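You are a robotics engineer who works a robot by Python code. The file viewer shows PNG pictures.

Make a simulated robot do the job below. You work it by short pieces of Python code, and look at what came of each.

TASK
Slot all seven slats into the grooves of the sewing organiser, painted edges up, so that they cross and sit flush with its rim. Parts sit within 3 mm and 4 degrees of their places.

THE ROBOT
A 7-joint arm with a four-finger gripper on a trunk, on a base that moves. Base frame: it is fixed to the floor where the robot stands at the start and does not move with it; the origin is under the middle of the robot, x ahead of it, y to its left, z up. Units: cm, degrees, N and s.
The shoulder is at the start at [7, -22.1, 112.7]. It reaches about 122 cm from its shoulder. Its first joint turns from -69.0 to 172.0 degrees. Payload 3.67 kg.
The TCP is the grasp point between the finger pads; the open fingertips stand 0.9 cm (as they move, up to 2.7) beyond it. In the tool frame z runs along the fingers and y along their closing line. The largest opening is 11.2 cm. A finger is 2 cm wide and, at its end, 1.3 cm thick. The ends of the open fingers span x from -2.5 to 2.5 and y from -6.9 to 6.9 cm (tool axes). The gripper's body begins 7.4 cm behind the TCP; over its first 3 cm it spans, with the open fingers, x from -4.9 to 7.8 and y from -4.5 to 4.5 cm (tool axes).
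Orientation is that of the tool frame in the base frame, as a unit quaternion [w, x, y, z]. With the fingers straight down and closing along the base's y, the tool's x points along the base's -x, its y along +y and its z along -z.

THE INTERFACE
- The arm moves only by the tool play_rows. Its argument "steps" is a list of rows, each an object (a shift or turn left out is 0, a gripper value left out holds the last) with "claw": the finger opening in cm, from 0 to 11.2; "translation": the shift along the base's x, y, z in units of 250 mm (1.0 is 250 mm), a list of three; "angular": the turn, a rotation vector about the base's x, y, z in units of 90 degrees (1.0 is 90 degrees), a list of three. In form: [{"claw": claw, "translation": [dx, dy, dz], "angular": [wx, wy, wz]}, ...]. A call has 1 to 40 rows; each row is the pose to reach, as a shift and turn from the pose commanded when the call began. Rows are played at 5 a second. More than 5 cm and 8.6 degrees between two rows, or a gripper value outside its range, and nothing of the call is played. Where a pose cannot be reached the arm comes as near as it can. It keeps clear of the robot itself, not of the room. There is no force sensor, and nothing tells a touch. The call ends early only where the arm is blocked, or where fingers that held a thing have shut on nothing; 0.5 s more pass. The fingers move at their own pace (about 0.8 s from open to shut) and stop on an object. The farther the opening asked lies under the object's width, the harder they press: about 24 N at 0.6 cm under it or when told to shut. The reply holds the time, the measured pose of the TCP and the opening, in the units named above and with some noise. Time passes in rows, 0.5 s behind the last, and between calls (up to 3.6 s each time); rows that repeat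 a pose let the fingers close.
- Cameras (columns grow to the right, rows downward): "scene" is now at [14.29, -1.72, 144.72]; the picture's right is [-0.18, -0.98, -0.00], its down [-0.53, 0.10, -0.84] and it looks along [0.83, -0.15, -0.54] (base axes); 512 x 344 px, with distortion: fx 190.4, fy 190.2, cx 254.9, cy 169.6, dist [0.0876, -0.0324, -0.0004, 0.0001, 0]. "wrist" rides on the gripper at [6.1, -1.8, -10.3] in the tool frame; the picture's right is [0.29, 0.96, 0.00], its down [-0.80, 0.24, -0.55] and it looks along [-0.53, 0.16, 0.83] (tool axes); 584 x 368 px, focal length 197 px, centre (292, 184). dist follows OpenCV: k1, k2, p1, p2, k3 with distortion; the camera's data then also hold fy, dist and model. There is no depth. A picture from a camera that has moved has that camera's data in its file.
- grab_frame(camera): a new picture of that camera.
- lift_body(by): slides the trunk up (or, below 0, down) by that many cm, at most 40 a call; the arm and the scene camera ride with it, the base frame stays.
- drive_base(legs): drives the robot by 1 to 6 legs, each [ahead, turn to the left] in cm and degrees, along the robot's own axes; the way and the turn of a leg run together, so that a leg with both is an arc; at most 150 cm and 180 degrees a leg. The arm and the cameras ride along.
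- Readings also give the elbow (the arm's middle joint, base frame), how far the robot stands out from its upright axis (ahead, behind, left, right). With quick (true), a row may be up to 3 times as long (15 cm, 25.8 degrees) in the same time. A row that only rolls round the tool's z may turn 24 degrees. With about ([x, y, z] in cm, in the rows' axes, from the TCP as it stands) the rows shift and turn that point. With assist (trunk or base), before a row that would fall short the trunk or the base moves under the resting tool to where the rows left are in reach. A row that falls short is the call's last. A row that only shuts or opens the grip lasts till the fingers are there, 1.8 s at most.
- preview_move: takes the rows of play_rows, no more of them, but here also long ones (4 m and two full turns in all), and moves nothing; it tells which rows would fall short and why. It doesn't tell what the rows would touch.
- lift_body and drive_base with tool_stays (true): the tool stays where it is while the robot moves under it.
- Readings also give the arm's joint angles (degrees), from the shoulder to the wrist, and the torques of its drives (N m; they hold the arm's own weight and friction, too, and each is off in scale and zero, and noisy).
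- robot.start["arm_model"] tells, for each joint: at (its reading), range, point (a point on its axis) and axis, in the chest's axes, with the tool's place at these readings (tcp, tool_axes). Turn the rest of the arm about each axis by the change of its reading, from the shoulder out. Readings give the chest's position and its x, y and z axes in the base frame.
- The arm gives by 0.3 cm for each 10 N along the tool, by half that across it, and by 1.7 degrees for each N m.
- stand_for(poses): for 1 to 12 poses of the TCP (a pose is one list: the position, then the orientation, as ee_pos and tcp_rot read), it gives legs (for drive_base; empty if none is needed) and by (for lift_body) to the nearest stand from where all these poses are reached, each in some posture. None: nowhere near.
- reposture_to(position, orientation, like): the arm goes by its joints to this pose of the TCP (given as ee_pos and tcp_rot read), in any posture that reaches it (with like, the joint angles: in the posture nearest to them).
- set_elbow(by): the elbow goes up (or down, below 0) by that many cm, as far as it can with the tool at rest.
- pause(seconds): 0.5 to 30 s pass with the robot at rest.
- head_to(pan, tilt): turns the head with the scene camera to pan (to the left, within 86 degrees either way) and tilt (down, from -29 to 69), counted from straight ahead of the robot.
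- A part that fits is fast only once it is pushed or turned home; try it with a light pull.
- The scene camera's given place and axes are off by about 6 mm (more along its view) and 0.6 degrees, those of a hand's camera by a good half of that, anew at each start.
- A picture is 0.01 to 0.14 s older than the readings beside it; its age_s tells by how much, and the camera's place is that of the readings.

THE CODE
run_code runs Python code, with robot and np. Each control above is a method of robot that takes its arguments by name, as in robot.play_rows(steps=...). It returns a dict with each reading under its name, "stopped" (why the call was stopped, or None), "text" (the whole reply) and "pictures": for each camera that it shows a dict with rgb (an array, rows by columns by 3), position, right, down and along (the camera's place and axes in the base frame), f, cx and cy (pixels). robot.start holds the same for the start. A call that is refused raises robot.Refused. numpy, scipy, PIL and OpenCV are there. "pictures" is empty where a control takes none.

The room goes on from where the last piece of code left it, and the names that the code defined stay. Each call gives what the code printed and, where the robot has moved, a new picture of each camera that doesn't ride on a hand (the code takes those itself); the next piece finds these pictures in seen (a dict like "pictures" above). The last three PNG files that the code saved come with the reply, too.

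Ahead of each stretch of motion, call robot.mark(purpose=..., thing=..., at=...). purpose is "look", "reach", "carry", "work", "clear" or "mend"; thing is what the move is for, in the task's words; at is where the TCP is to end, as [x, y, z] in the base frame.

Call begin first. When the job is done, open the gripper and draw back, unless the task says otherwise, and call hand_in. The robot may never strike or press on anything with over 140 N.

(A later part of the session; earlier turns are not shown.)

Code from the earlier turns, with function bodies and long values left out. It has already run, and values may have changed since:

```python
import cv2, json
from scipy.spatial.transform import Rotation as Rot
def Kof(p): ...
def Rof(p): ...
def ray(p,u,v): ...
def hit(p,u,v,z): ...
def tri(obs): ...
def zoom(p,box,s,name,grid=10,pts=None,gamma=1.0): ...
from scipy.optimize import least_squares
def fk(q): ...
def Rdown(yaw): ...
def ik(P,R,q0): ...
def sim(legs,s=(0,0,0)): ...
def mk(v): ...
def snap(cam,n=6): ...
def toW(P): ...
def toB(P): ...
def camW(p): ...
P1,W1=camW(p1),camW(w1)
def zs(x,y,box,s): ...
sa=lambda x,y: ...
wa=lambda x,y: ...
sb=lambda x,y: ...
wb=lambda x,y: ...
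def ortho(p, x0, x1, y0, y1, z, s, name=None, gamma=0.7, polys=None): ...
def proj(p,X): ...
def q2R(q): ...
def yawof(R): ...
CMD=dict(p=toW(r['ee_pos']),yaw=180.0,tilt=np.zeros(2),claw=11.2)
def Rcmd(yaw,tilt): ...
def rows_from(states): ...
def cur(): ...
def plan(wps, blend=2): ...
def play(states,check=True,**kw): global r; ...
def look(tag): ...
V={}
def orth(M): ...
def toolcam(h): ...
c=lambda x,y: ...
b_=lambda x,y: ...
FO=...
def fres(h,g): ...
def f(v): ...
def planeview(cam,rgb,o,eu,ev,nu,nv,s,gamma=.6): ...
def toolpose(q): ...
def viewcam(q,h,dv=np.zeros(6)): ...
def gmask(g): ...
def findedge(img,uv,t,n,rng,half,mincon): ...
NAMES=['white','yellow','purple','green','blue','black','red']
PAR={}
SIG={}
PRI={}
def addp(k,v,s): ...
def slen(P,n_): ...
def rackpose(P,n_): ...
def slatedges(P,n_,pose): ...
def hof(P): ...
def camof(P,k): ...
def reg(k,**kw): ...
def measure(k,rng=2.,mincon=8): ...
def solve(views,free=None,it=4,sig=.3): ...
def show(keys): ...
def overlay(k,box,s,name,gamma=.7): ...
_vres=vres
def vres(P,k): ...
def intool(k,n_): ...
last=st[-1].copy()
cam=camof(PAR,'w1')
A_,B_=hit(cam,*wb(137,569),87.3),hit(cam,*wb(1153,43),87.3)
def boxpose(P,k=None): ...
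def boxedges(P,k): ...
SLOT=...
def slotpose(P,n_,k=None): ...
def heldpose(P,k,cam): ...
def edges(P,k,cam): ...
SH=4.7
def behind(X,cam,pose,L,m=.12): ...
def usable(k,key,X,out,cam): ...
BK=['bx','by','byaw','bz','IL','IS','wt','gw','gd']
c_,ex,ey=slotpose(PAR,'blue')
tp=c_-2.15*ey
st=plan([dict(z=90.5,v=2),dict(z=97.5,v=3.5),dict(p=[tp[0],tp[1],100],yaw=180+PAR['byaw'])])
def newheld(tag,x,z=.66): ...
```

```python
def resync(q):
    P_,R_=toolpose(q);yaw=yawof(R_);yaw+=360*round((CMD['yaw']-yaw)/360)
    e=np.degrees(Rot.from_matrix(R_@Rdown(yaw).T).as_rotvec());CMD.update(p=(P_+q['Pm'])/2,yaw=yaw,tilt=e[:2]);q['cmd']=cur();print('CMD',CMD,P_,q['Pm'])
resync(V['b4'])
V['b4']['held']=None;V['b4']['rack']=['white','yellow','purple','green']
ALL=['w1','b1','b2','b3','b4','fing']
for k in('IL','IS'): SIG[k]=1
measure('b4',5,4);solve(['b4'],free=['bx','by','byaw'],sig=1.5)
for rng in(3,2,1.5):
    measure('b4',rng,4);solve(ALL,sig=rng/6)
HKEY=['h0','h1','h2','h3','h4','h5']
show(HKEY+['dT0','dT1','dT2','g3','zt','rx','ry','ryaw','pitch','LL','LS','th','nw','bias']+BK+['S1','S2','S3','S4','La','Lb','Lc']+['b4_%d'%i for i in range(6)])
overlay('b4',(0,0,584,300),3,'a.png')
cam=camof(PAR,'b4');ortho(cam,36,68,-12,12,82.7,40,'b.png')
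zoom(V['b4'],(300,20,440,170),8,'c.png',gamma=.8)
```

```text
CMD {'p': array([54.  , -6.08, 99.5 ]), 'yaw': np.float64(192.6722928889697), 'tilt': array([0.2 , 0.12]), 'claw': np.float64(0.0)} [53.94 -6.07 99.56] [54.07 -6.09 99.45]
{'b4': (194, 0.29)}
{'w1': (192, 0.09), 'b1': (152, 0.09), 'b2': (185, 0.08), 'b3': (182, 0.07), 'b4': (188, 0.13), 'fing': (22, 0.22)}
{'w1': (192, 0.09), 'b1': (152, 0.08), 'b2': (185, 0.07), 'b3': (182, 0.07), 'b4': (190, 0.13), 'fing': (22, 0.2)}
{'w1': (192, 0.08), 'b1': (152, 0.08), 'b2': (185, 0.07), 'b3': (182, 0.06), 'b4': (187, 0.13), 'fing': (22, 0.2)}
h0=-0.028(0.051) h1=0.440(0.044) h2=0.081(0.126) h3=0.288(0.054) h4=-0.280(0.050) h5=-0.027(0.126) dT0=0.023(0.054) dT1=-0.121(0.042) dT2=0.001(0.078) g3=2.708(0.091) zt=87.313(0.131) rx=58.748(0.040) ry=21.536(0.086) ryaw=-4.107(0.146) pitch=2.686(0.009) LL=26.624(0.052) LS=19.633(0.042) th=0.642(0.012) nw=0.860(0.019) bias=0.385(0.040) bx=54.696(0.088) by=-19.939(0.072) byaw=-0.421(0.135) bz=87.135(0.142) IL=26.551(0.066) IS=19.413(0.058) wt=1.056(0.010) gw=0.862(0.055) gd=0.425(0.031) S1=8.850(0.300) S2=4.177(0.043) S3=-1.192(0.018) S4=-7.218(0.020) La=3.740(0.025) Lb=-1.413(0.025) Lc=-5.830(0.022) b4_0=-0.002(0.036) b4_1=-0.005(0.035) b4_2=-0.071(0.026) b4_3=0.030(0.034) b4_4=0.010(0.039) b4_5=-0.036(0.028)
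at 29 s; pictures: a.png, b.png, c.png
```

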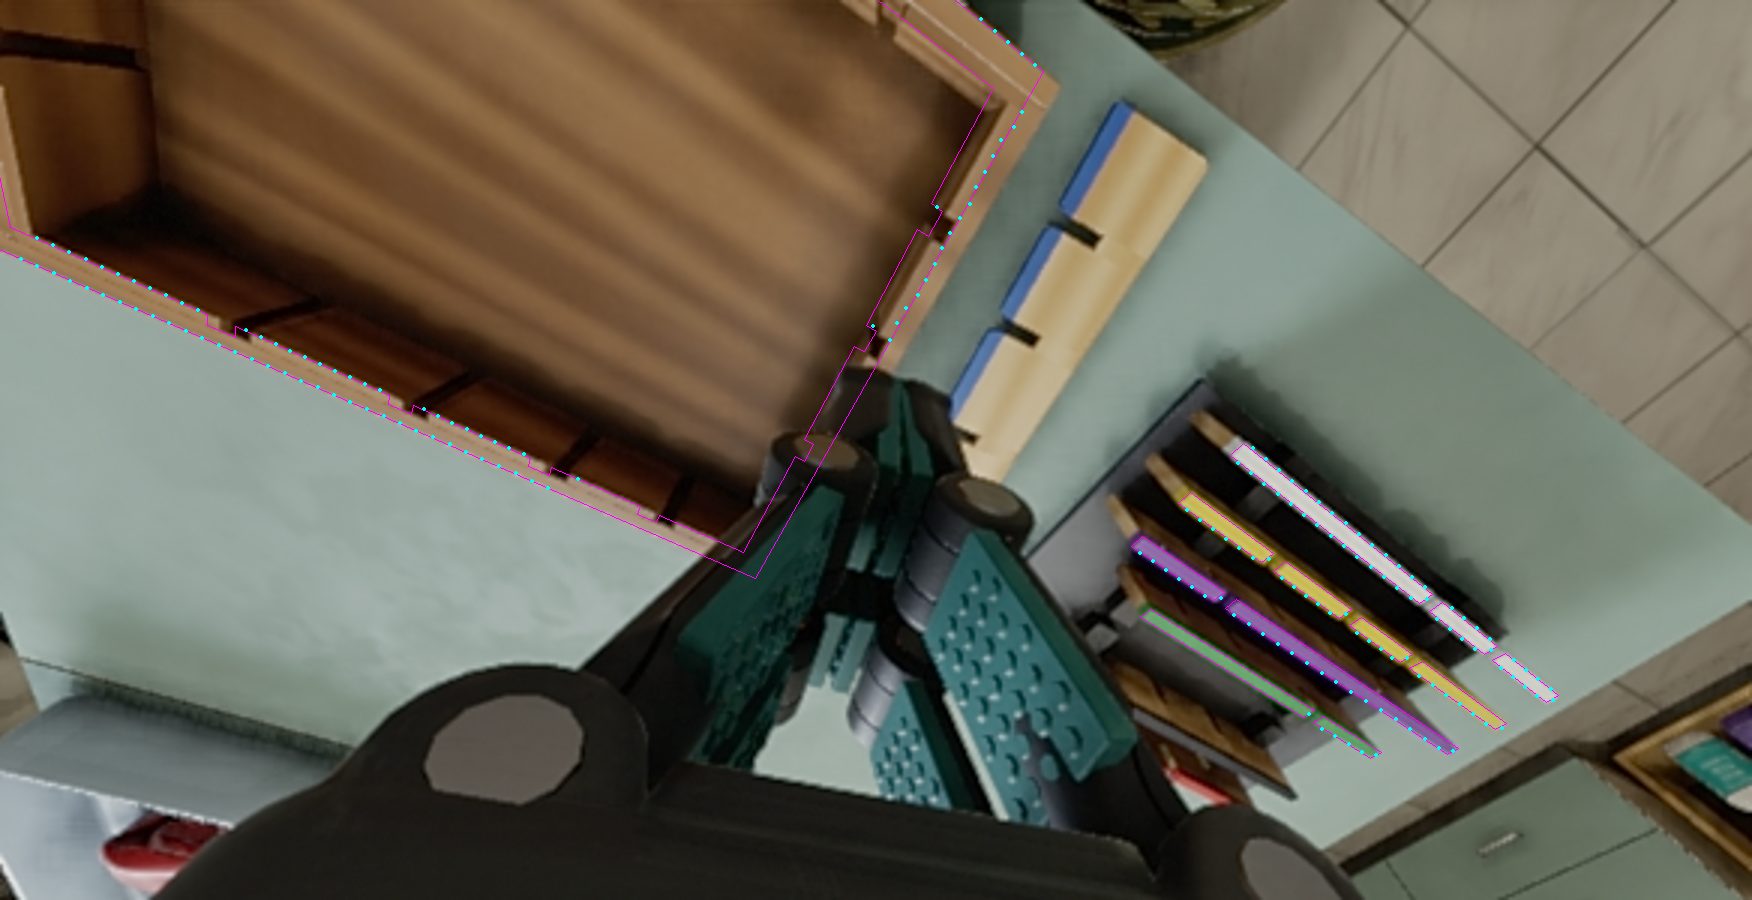

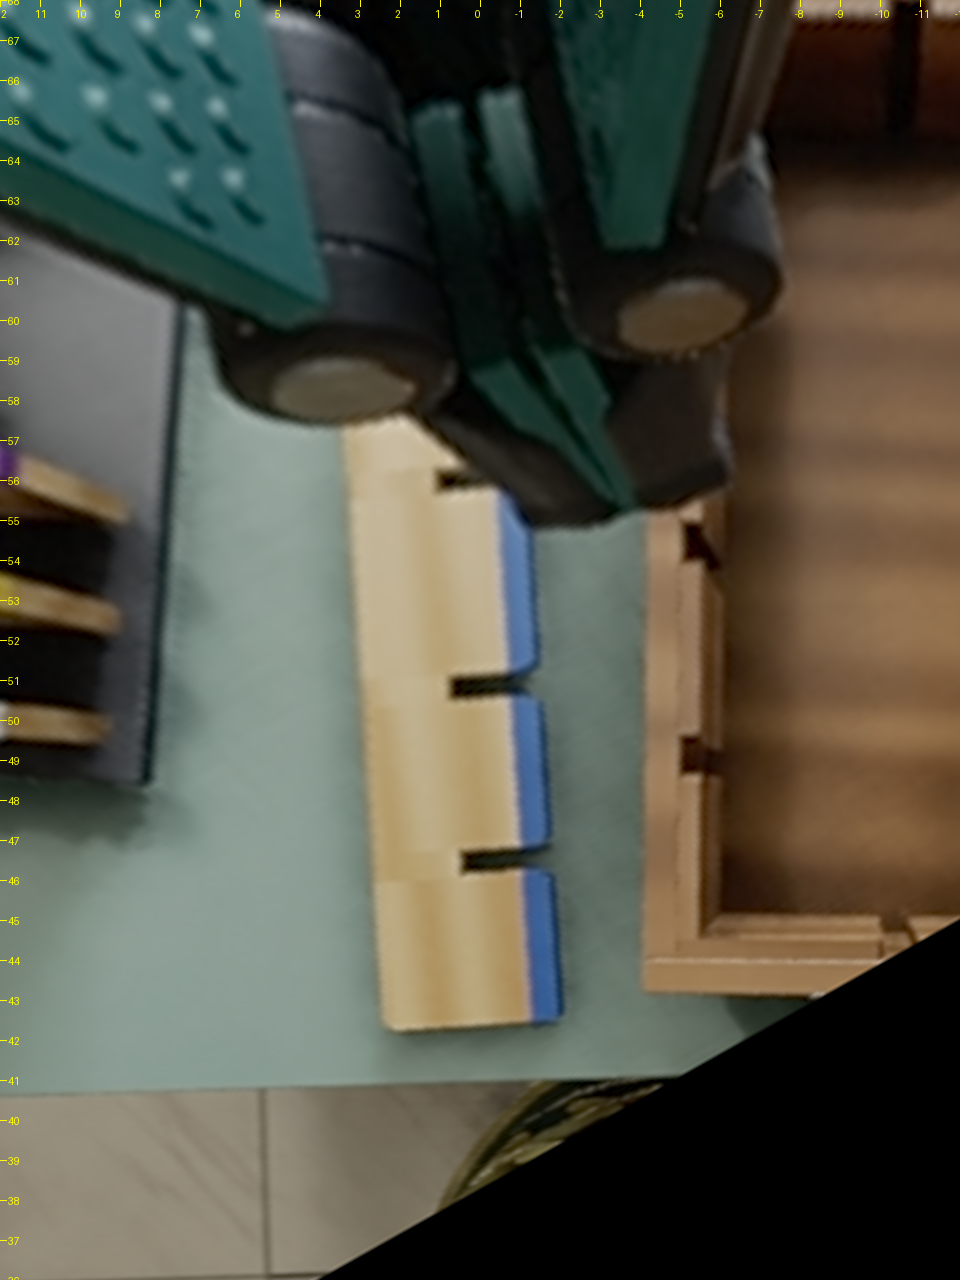

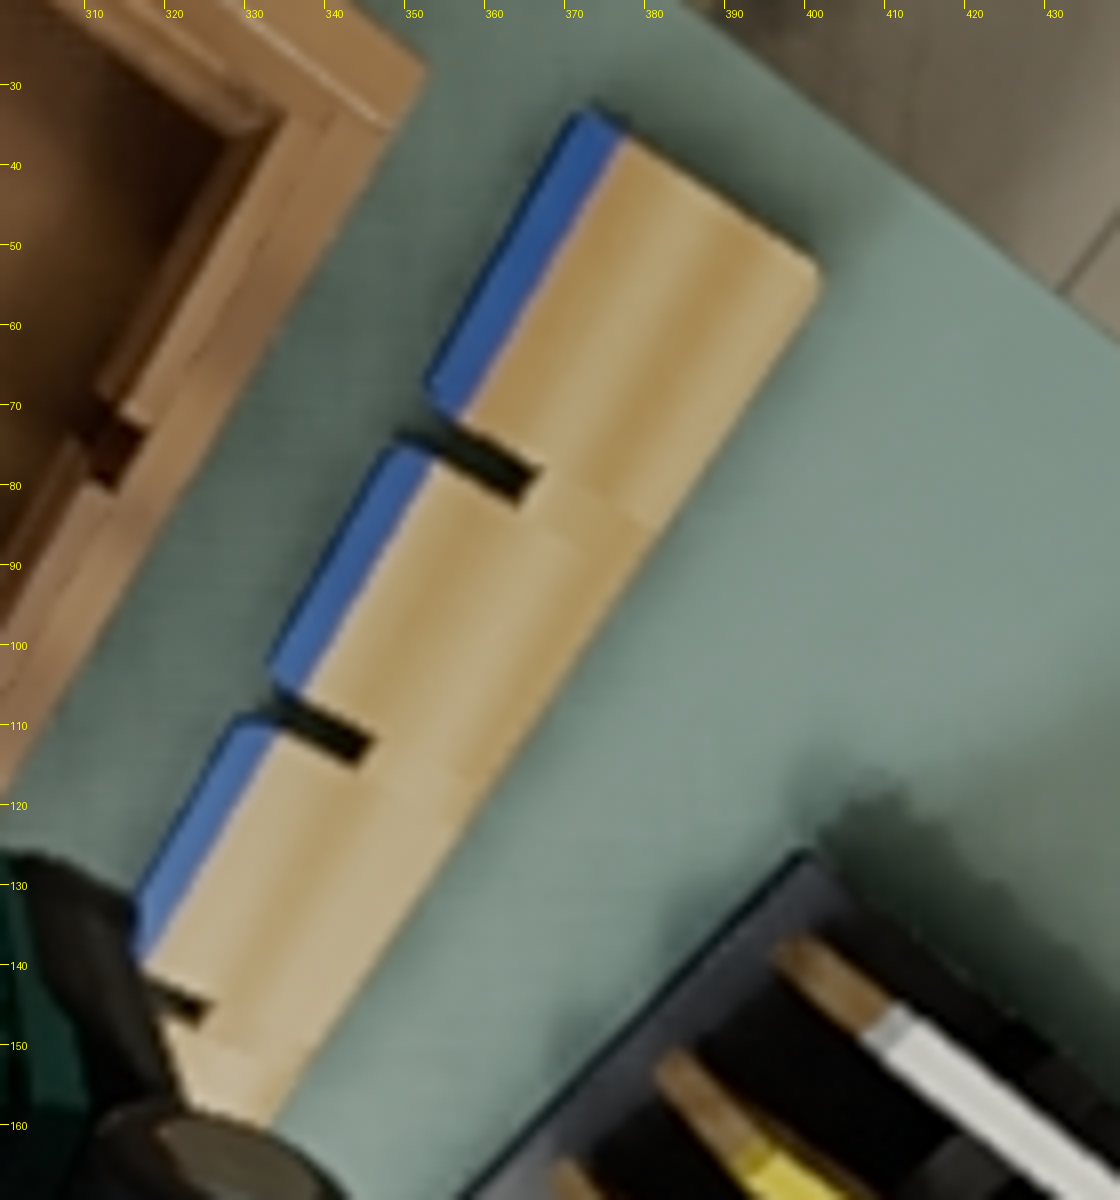

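```python
V['w1']['box']=False;measure('w1',1.5);V['b4']['box']=False;measure('b4',1.5);solve(ALL,sig=.25)
cw,cb=camof(PAR,'w1'),camof(PAR,'b4');cz=lambda x,y:zs(x,y,(300,20),8)
A_,e1=tri([(cw,*wb(137,569)),(cb,9.5,78.3)]);B_,e2=tri([(cw,*wb(1153,43)),(cb,*cz(287,108))]);print(A_,e1,B_,e2)
PAR.update(bx=(A_+B_)[0]/2,by=(A_+B_)[1]/2,bz=(A_+B_)[2]/2,IL=B_[1]-A_[1]-.15,IS=A_[0]-B_[0]+.22,byaw=-.5,wt=1.1)
V['w1']['box']=V['b4']['box']=True
for rng in(2.5,2,1.5):
    measure('b4',rng,4);measure('w1',rng,4);solve(ALL,sig=rng/6)
show(HKEY+['dT0','dT1','dT2','g3','zt','rx','ry','ryaw','pitch','LL','LS','th','nw','bias']+BK+['S1','S2','S3','S4','La','Lb','Lc']+['b4_%d'%i for i in range(6)])
overlay('b4',(0,0,400,210),4,'a.png')
cw,cb=camof(PAR,'w1'),camof(PAR,'b4')
for z in(81.5,82,82.5,83):
    n1,n2,n3=[hit(cb,*cz(*u),z) for u in((532,486),(367,754),(207,1016))]
    print(z,np.linalg.norm(n1-n3),PAR['La']-PAR['Lc'],n1,n2,n3)
# table corner (far left) from two wrist views
print(tri([(cw,*c(984,657)),(camof(PAR,'b1'),88.7,205.3)]))
s2=camW(snap('scene'));zoom(s2,(225,135,300,225),12,'b.png',gamma=.8)
print(np.abs(s2['rgb']-P1['rgb'])[160:205,275:365].mean())
```

```text
{'w1': (148, 0.09), 'b1': (152, 0.07), 'b2': (185, 0.07), 'b3': (182, 0.06), 'b4': (101, 0.1), 'fing': (22, 0.21)}
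[ 63.29 -31.16  88.68] [array([-0.41,  0.05]), array([ 0.83, -0.01])] [45.26 -6.21 87.91] [array([-0.01, -0.03]), array([-0.02,  0.05])]
{'w1': (193, 0.12), 'b1': (152, 0.08), 'b2': (185, 0.08), 'b3': (182, 0.08), 'b4': (190, 0.1), 'fing': (22, 0.21)}
{'w1': (187, 0.1), 'b1': (152, 0.08), 'b2': (185, 0.07), 'b3': (182, 0.07), 'b4': (187, 0.1), 'fing': (22, 0.2)}
{'w1': (190, 0.09), 'b1': (152, 0.08), 'b2': (185, 0.07), 'b3': (182, 0.06), 'b4': (192, 0.1), 'fing': (22, 0.2)}
h0=-0.072(0.049) h1=0.376(0.042) h2=0.117(0.126) h3=0.217(0.051) h4=-0.307(0.049) h5=-0.055(0.124) dT0=0.053(0.054) dT1=-0.076(0.041) dT2=-0.001(0.078) g3=2.703(0.091) zt=87.290(0.131) rx=58.792(0.039) ry=21.588(0.085) ryaw=-4.082(0.145) pitch=2.684(0.009) LL=26.618(0.051) LS=19.634(0.042) th=0.651(0.012) nw=0.858(0.018) bias=0.380(0.040) bx=54.606(0.083) by=-18.849(0.067) byaw=-0.421(0.133) bz=87.787(0.136) IL=25.331(0.057) IS=18.906(0.044) wt=1.030(0.010) gw=0.546(0.039) gd=0.406(0.030) S1=8.850(0.300) S2=4.127(0.037) S3=-1.203(0.018) S4=-7.224(0.019) La=3.722(0.024) Lb=-1.437(0.023) Lc=-5.832(0.021) b4_0=-0.004(0.036) b4_1=-0.061(0.034) b4_2=0.006(0.025) b4_3=-0.022(0.032) b4_4=-0.007(0.039) b4_5=0.001(0.027)
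81.5 10.023942266003072 9.553682608788556 [46.35  0.82 81.5 ] [50.96  1.13 81.5 ] [56.35  1.5  81.5 ]
82 9.846345390058497 9.553682608788556 [46.39  0.65 82.  ] [50.91  0.95 82.  ] [56.21  1.32 82.  ]
82.5 9.668748514113918 9.553682608788556 [46.42  0.48 82.5 ] [50.87  0.77 82.5 ] [56.07  1.13 82.5 ]
83 9.491151638169342 9.553682608788556 [46.46  0.3  83.  ] [50.82  0.59 83.  ] [55.93  0.95 83.  ]
(array([96.41, 49.65, 81.29]), [array([-0.01,  0.04]), array([ 0.09, -0.02])])
3.2681618655692732
at 29 s; pictures: a.png, b.png
```

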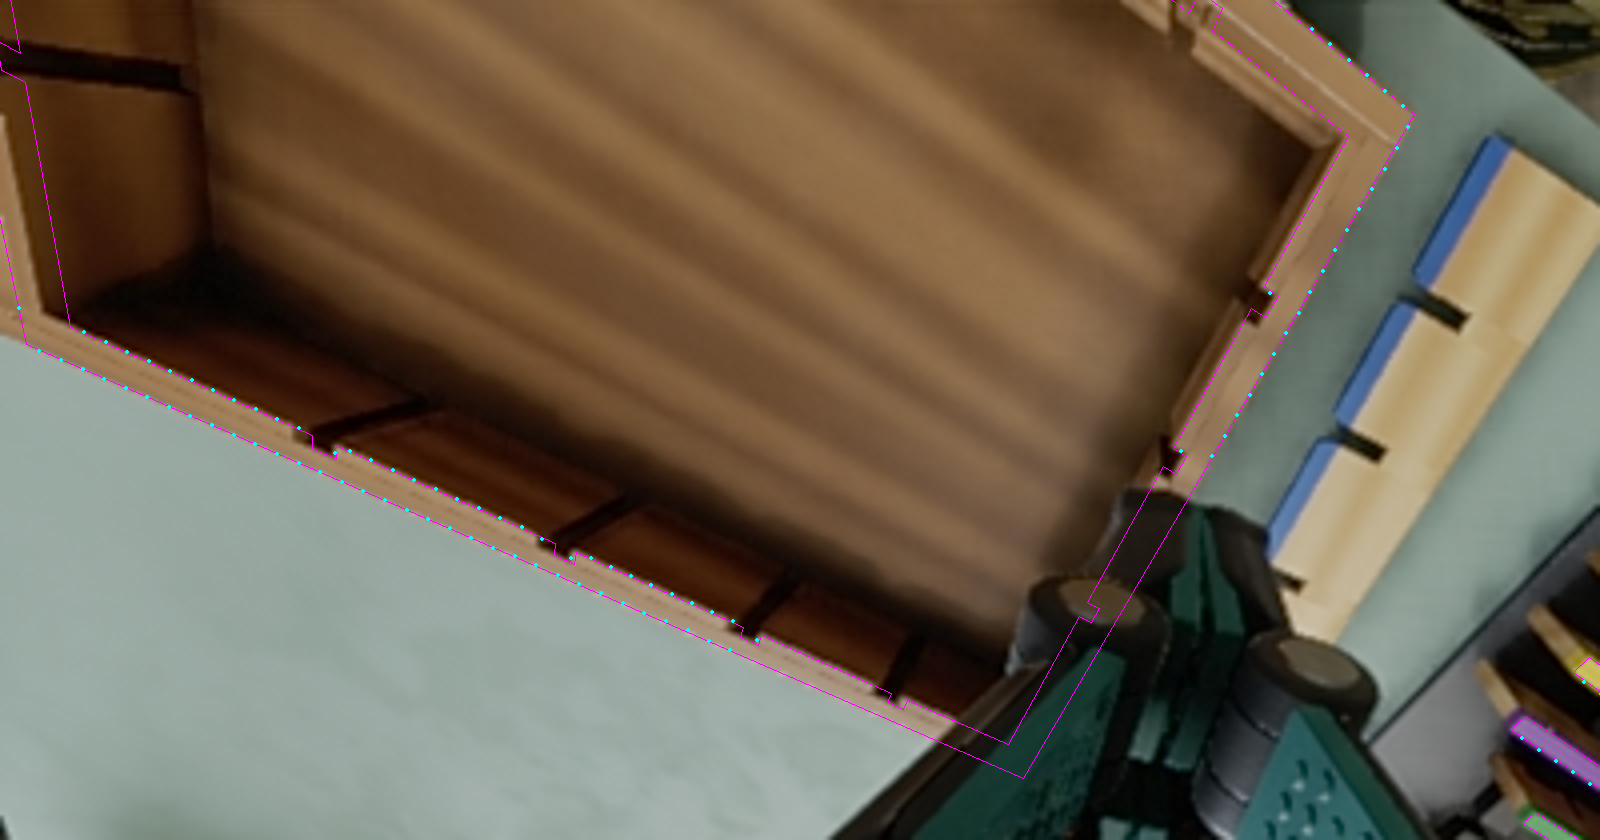

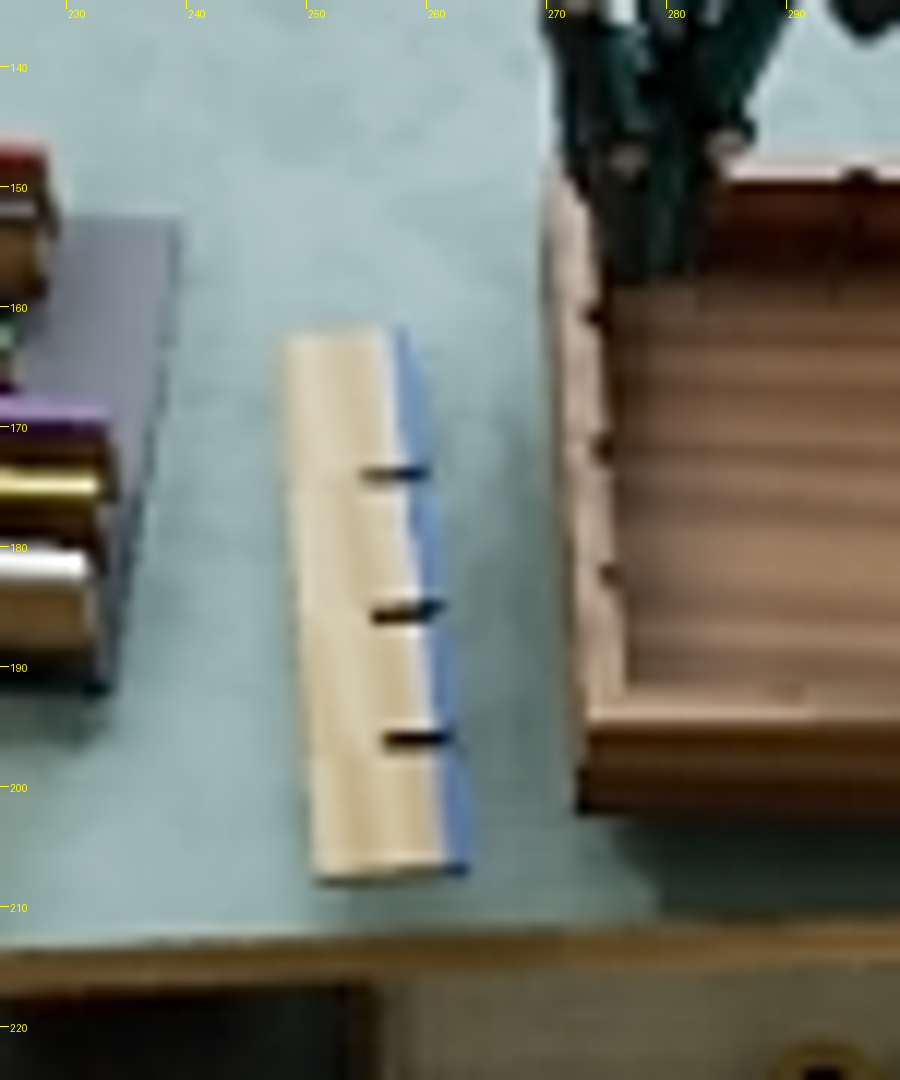

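```python
def shift(a,b,box):
    A=cv2.cvtColor(a['rgb'][box[1]:box[3],box[0]:box[2]].astype(np.float32),cv2.COLOR_RGB2GRAY);B=cv2.cvtColor(b['rgb'][box[1]:box[3],box[0]:box[2]].astype(np.float32),cv2.COLOR_RGB2GRAY)
    return cv2.findTransformECC(A,B,np.eye(2,3,dtype=np.float32),cv2.MOTION_TRANSLATION)[1][:,2]
print('box',shift(P1,s2,(335,140,372,208)),shift(P1,s2,(267,185,300,208)),'table',shift(P1,s2,(370,190,410,225)),'rack',shift(P1,s2,(148,172,240,198)))
z4=lambda x,y:zs(x,y,(0,0),4)
BP=[(('box','x',1,'g',1),0,z4(295,427)),(('box','x',1,'g',2),0,z4(337,447)),(('box','x',1,'g',3),0,z4(538,533)),(('box','x',1,'g',4),0,z4(575,550)),(('box','x',1,'g',5),0,z4(728,619)),(('box','x',1,'g',6),0,z4(757,633)),(('box','x',1,'g',7),0,z4(877,686)),(('box','x',1,'g',8),0,z4(900,697)),
(('box','y',1,'g',1),0,cz(121,400)),(('box','y',1,'g',2),0,cz(88,456)),(('box','x',1,'i',0),0,z4(44,312)),(('box','y',1,'o'),0,z4(1413,114)),(('box','y',1,'i',0),0,cz(285,110))]
fr=['bx','by','byaw','bz','IL','IS','wt','gw','S1']
def f(v):
    P=dict(PAR);P.update(zip(fr,v));E=boxedges(P,'b4');return np.r_[(proj(cb,[E[k][i] for k,i,u in BP])-[u for k,i,u in BP]).ravel()/.5,(P['bz']-87.3)/.3]
s=least_squares(f,[PAR[k] for k in fr]);print(dict(zip(fr,s.x.round(2))),s.fun);PAR.update(zip(fr,s.x))
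V['w1']['box']=False;measure('w1',1.5)
for rng in(2,1.5,1.5):
    measure('b4',rng,4);solve(ALL,sig=.3)
show(HKEY+['zt','LL','LS']+BK+['S1','S2','S3','S4','La','Lb','Lc'])
overlay('b4',(0,0,400,210),4,'a.png');V['w1']['box']=True;overlay('w1',(0,0,200,125),7,'b.png')
```

```text
box [-0.04  0.11] [-0.06  0.16] table [-0.09  0.1 ] rack [-0.08  0.16]
{'bx': np.float64(54.69), 'by': np.float64(-19.28), 'byaw': np.float64(-0.27), 'bz': np.float64(87.54), 'IL': np.float64(26.05), 'IS': np.float64(18.99), 'wt': np.float64(1.09), 'gw': np.float64(0.88), 'S1': np.float64(8.86)} [ 0.55 -0.02 -1.48 -1.61  0.79  0.93 -1.37 -0.33 -0.25 -0.44 -0.31 -1.05 -0.37 -0.99  1.14 -0.72  1.31 -0.49 -0.2   3.19  0.4   1.81 -0.34 -1.03
  0.06  0.06  0.78]
{'w1': (149, 0.09), 'b1': (152, 0.08), 'b2': (185, 0.07), 'b3': (182, 0.06), 'b4': (192, 0.11), 'fing': (22, 0.2)}
{'w1': (149, 0.09), 'b1': (152, 0.08), 'b2': (185, 0.07), 'b3': (182, 0.06), 'b4': (194, 0.11), 'fing': (22, 0.2)}
{'w1': (149, 0.09), 'b1': (152, 0.08), 'b2': (185, 0.07), 'b3': (182, 0.06), 'b4': (194, 0.11), 'fing': (22, 0.2)}
h0=-0.063(0.055) h1=0.383(0.047) h2=0.114(0.133) h3=0.206(0.061) h4=-0.298(0.055) h5=-0.049(0.132) zt=87.295(0.137) LL=26.628(0.056) LS=19.620(0.046) bx=54.672(0.092) by=-19.158(0.112) byaw=-0.440(0.142) bz=87.436(0.179) IL=26.106(0.214) IS=19.183(0.103) wt=1.041(0.013) gw=0.758(0.074) gd=0.450(0.200) S1=8.850(0.300) S2=4.207(0.043) S3=-1.196(0.020) S4=-7.221(0.022) La=3.750(0.029) Lb=-1.413(0.028) Lc=-5.815(0.026)
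at 29 s; pictures: a.png, b.png
```

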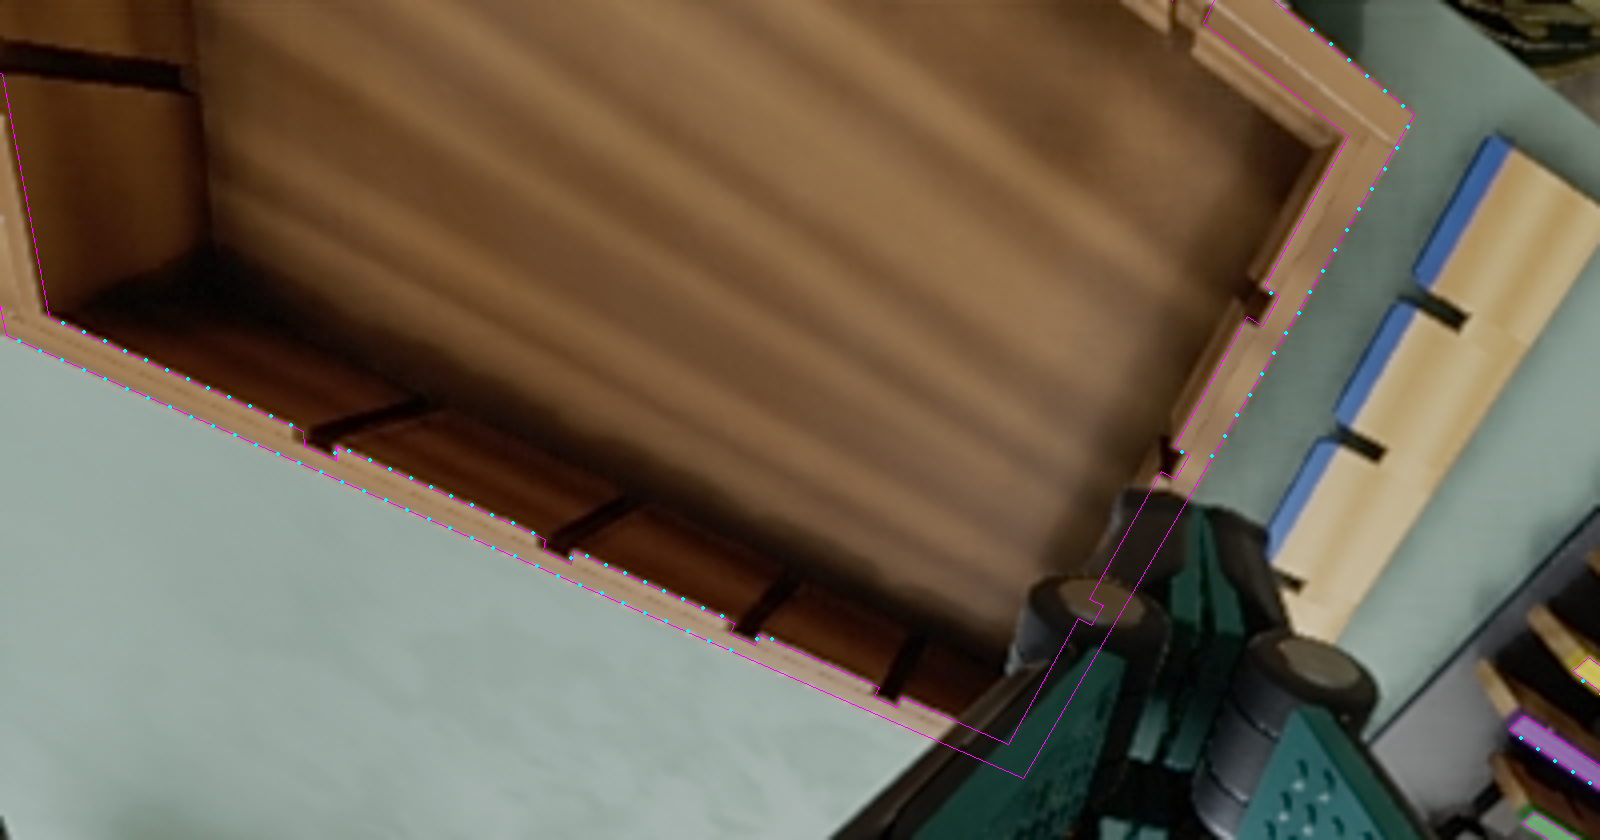

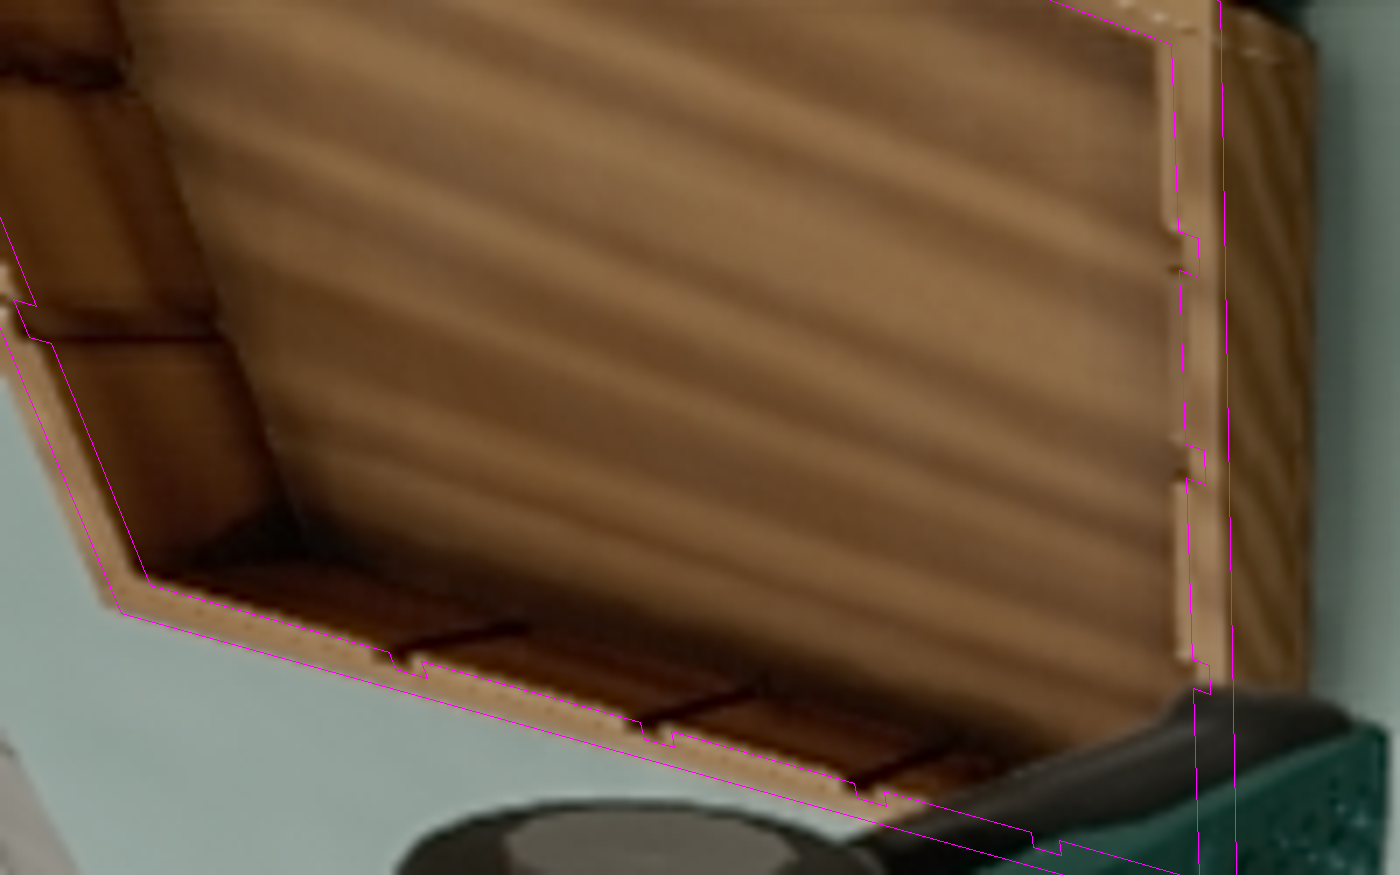

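```python
addp('f',196.8,.5);addp('k1',0,.01)
def camof(P,k):
    c_=viewcam(V[k],hof(P),np.array([P[k+'_%d'%i] for i in range(6)]));c_['f']=P['f'];c_['dist']=np.array([P['k1'],0,0,0,0]);return c_
PAR.update(bz=87.75,by=-19.1,bx=54.6,IL=25.85,IS=18.9)
for rng in(2,1.5,1.5):
    measure('b4',rng,4);measure('w1',rng,4);solve(ALL,sig=.3)
show(HKEY+['f','k1','zt','LL','LS','th','pitch']+BK+['S1','S2','S3','S4','La','Lb','Lc'])
overlay('b4',(0,0,400,210),4,'a.png');overlay('w1',(0,0,200,125),7,'b.png')
# the lying slat: its upper face
addp('SH',4.5,.3);addp('nn',.65,.1)
def newflat(tag,x,y,z,a):
    addp(tag+'x',x,1);addp(tag+'y',y,1);addp(tag+'z',z,1);addp(tag+'a',a,3);return [tag+c for c in 'xyza']
def flatpose(P,tag):
    a=np.radians(P[tag+'a']);el=np.array([np.cos(a),np.sin(a),0]);return np.array([P[tag+'x'],P[tag+'y'],P[tag+'z']]),el,np.array([el[1],-el[0],0])
def flatedges(P,tag):
    c_,el,eu=flatpose(P,tag);L=P['LS']/2;h=P['SH']/2;E={}
    E[('flat','bot')]=(c_-eu*h-el*(L-.3),c_-eu*h+el*(L-.3),-eu)
    for sd in(-1,1): E[('flat','end',sd)]=(c_+el*L*sd-eu*(h-.3),c_+el*L*sd+eu*(h-.8),el*sd)
    ns=[P['Lc'],P['Lb'],P['La']];b=[-L]+[v+d*P['nw']/2 for v in ns for d in(-1,1)]+[L]
    for j in range(0,8,2): E[('flat','top',j)]=(c_+eu*h+el*b[j],c_+eu*h+el*b[j+1],eu)
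    for j,v in enumerate(ns):
        for sd in(-1,1): E[('flat','n',j,sd)]=(c_+el*(v+sd*P['nn']/2),c_+el*(v+sd*P['nn']/2)+eu*(h-.8),-el*sd)
    return E
_edges=edges
def edges(P,k,cam):
    E=_edges(P,k,cam)
    if V[k].get('flat'): E.update(flatedges(P,V[k]['flat']))
    return E
FK=newflat('F',52.2,.7,82.85,3.9);V['b4']['flat']='F'
for rng in(2.5,1.5):
    measure('b4',rng,4);solve(ALL,sig=.3)
show(FK+['SH','nn']);overlay('b4',(300,20,440,170),7,'c.png')
```

```text
{'w1': (194, 0.09), 'b1': (152, 0.08), 'b2': (185, 0.07), 'b3': (182, 0.06), 'b4': (193, 0.09), 'fing': (22, 0.18)}
{'w1': (190, 0.1), 'b1': (152, 0.08), 'b2': (185, 0.07), 'b3': (182, 0.06), 'b4': (193, 0.09), 'fing': (22, 0.18)}
{'w1': (191, 0.1), 'b1': (152, 0.08), 'b2': (185, 0.07), 'b3': (182, 0.06), 'b4': (193, 0.09), 'fing': (22, 0.18)}
h0=-0.048(0.059) h1=0.318(0.045) h2=0.102(0.133) h3=0.122(0.058) h4=-0.282(0.065) h5=-0.074(0.130) f=197.999(0.342) k1=0.001(0.001) zt=87.262(0.137) LL=26.539(0.060) LS=19.529(0.048) th=0.652(0.014) pitch=2.675(0.009) bx=54.649(0.087) by=-19.020(0.085) byaw=-0.465(0.141) bz=87.618(0.145) IL=25.756(0.089) IS=18.990(0.053) wt=1.032(0.011) gw=0.764(0.053) gd=0.402(0.036) S1=8.850(0.300) S2=4.167(0.035) S3=-1.187(0.020) S4=-7.165(0.023) La=3.758(0.028) Lb=-1.377(0.026) Lc=-5.764(0.025)
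{'w1': (191, 0.1), 'b1': (152, 0.08), 'b2': (185, 0.07), 'b3': (182, 0.06), 'b4': (220, 0.09), 'fing': (22, 0.18)}
{'w1': (191, 0.1), 'b1': (152, 0.08), 'b2': (185, 0.07), 'b3': (182, 0.06), 'b4': (220, 0.09), 'fing': (22, 0.18)}
Fx=52.273(0.058) Fy=0.636(0.164) Fz=82.888(0.192) Fa=3.678(0.196) SH=4.497(0.297) nn=0.696(0.042)
at 29 s; pictures: a.png, b.png, c.png
```

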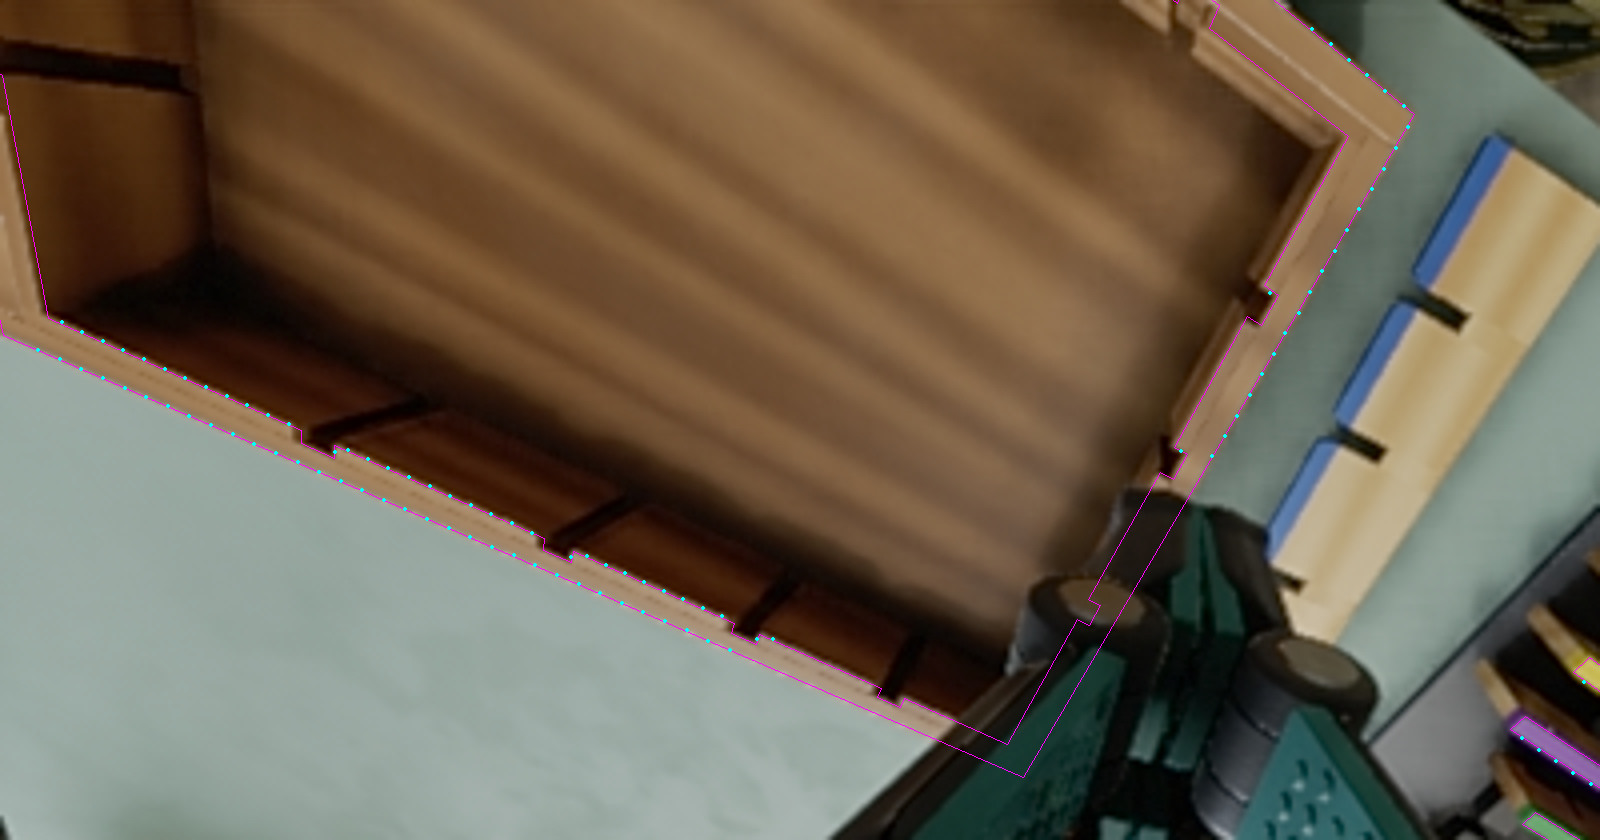

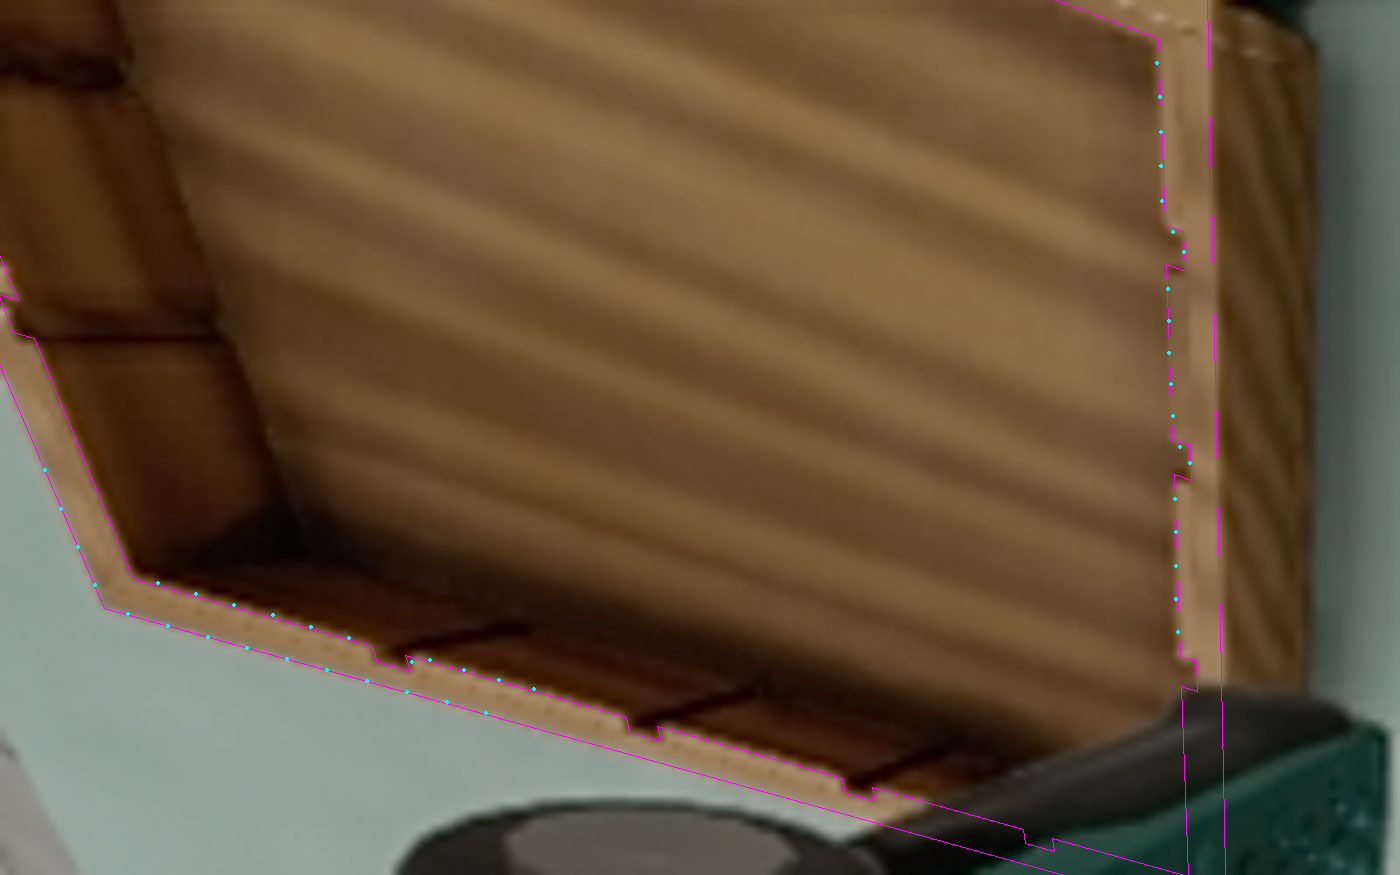

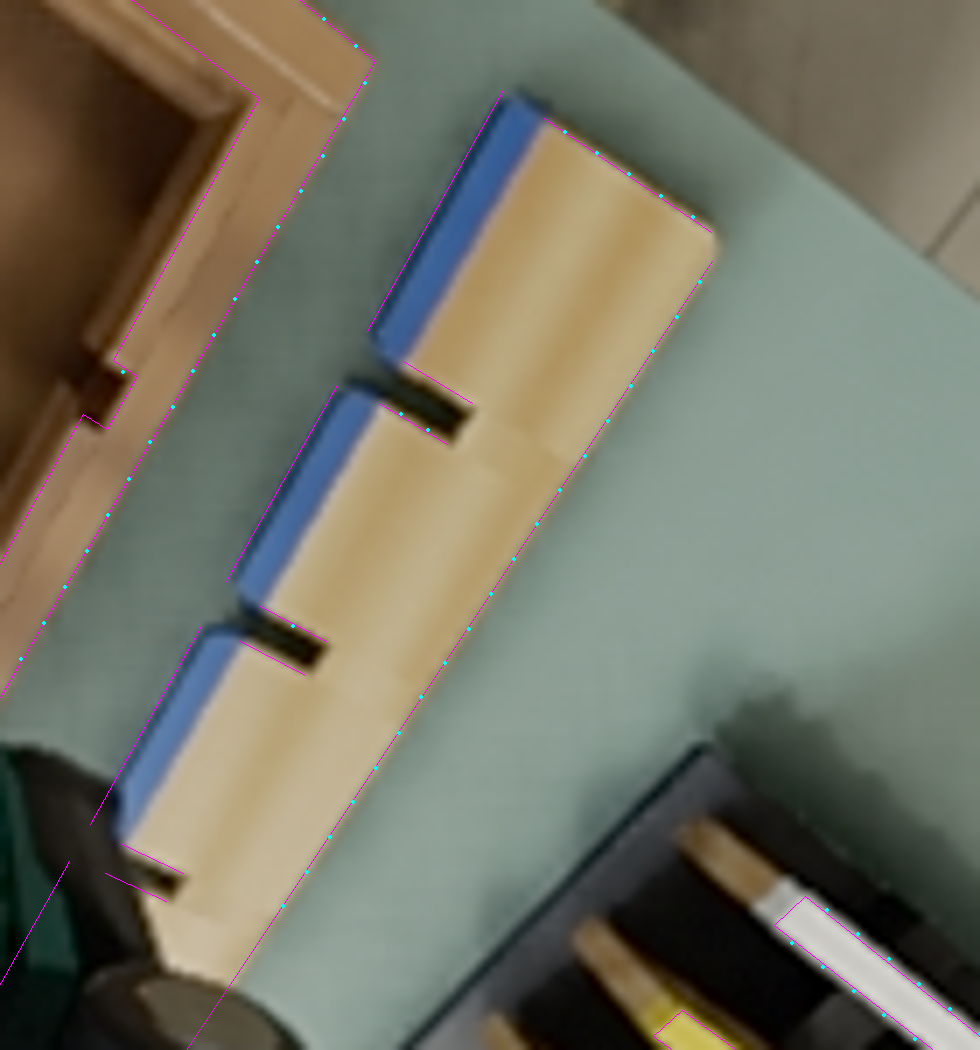

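```python
SIG['f']=2.5;addp('cx',291.5,1.5);addp('cy',183.5,1.5)
def camof(P,k):
    c_=viewcam(V[k],hof(P),np.array([P[k+'_%d'%i] for i in range(6)]));c_.update(f=P['f'],cx=P['cx'],cy=P['cy'],dist=np.array([P['k1'],0,0,0,0]));return c_
def vres(P,k):
    if k=='fing':
        a,b,z0,z1,L,dy=[P['g%d'%i] for i in range(6)];tc=toolcam(hof(P)+np.r_[P['dT0'],P['dT1'],P['dT2'],0,0,0]);tc.update(f=P['f'],cx=P['cx'],cy=P['cy'])
        return (proj(tc,[[[a,b,-b,-a][i],sd*([5.61,0.66][vw]+dy),[z0,z1][vw]-re*L] for i,sd,re,vw,o in FO])-[o[4] for o in FO]).ravel()*.15
    return _vres(P,k)
PAR['SH']=PRI['SH']=4.38;SIG['SH']=.1
solve(ALL,sig=.3);CK=HKEY+['f','k1','cx','cy','dT0','dT1','dT2','g3','g5'];show(CK+['zt','LL','LS','th','pitch']+BK+FK)
robot.mark(purpose="mend",thing="blue slat",at=list(map(float,toB([PAR['Fx'],PAR['Fy'],85.1]))))
play(plan([dict(p=[PAR['Fx'],PAR['Fy'],93],yaw=180+PAR['Fa'],tilt=[0,0],claw=5.8,v=3.5),dict(z=88.5,v=2.5)]))
look('b5');reg('b5',rack=['white','yellow','purple','green'],box=True,flat='F');ALL.append('b5')
for rng in(3,2,1.5):
    measure('b5',rng,4);solve(ALL,sig=.3,it=3)
show(CK+['zt','LL','LS','th','pitch','SH','nn']+BK+FK+['b5_%d'%i for i in range(6)])
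cam=camof(PAR,'b5');print(cam['P'],yawof(cam['R']),np.degrees(cam['R'][:2,2]))
overlay('b5',(0,0,584,300),3,'a.png')
```

```text
{'w1': (191, 0.1), 'b1': (152, 0.08), 'b2': (185, 0.08), 'b3': (182, 0.06), 'b4': (220, 0.09), 'fing': (22, 0.19)}
h0=0.053(0.071) h1=0.305(0.053) h2=0.012(0.135) h3=0.084(0.070) h4=-0.322(0.127) h5=-0.019(0.134) f=199.021(0.516) k1=0.002(0.001) cx=291.730(0.373) cy=183.472(0.507) dT0=0.016(0.059) dT1=-0.033(0.047) dT2=-0.006(0.078) g3=2.724(0.099) g5=0.146(0.039) zt=87.307(0.137) LL=26.506(0.075) LS=19.501(0.058) th=0.653(0.014) pitch=2.670(0.010) bx=54.609(0.089) by=-18.968(0.090) byaw=-0.552(0.150) bz=87.644(0.144) IL=25.669(0.099) IS=18.991(0.060) wt=1.030(0.011) gw=0.746(0.053) gd=0.402(0.036) Fx=52.277(0.057) Fy=0.676(0.091) Fz=82.971(0.195) Fa=3.604(0.203)
rows 7 t 30.7 cmd [ 52.28   0.68  88.5  183.6    0.     0.     5.8 ] 
  meas-cmd [0.11 0.   0.  ] rot [-0.05 -0.48  0.01] grip 5.84 stopped None 
  q [147.3, -7.8, 26.4, 127.6, -23.0, -21.2, 44.3] tq [24.67, 14.01, 1.5, -5.68, -0.45, 0.2, -0.31] chest [101.3, 48.6, 112.74]
{'w1': (191, 0.1), 'b1': (152, 0.09), 'b2': (185, 0.08), 'b3': (182, 0.06), 'b4': (220, 0.09), 'fing': (22, 0.19), 'b5': (226, 0.1)}
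{'w1': (191, 0.09), 'b1': (152, 0.09), 'b2': (185, 0.07), 'b3': (182, 0.06), 'b4': (220, 0.09), 'fing': (22, 0.19), 'b5': (228, 0.1)}
{'w1': (191, 0.09), 'b1': (152, 0.09), 'b2': (185, 0.07), 'b3': (182, 0.06), 'b4': (220, 0.09), 'fing': (22, 0.19), 'b5': (229, 0.1)}
h0=0.078(0.061) h1=0.359(0.047) h2=0.028(0.133) h3=0.247(0.055) h4=-0.527(0.097) h5=0.067(0.132) f=198.291(0.428) k1=-0.000(0.001) cx=291.383(0.332) cy=183.864(0.459) dT0=-0.003(0.057) dT1=-0.055(0.044) dT2=-0.005(0.078) g3=2.720(0.099) g5=0.154(0.039) zt=87.265(0.135) LL=26.592(0.070) LS=19.600(0.052) th=0.656(0.013) pitch=2.680(0.010) SH=4.353(0.014) nn=0.671(0.026) bx=54.570(0.088) by=-19.156(0.077) byaw=-0.484(0.146) bz=87.735(0.137) IL=25.927(0.082) IS=18.916(0.053) wt=1.042(0.009) gw=0.827(0.040) gd=0.419(0.009) Fx=52.239(0.046) Fy=0.780(0.043) Fz=82.742(0.139) Fa=3.794(0.144) b5_0=0.035(0.030) b5_1=0.018(0.029) b5_2=0.042(0.025) b5_3=-0.044(0.031) b5_4=-0.050(0.037) b5_5=-0.010(0.029)
[52.33  0.66 88.52] 183.73540154067894 [ 0.26 -0.14]
at 31 s; pictures: scene, a.png
```

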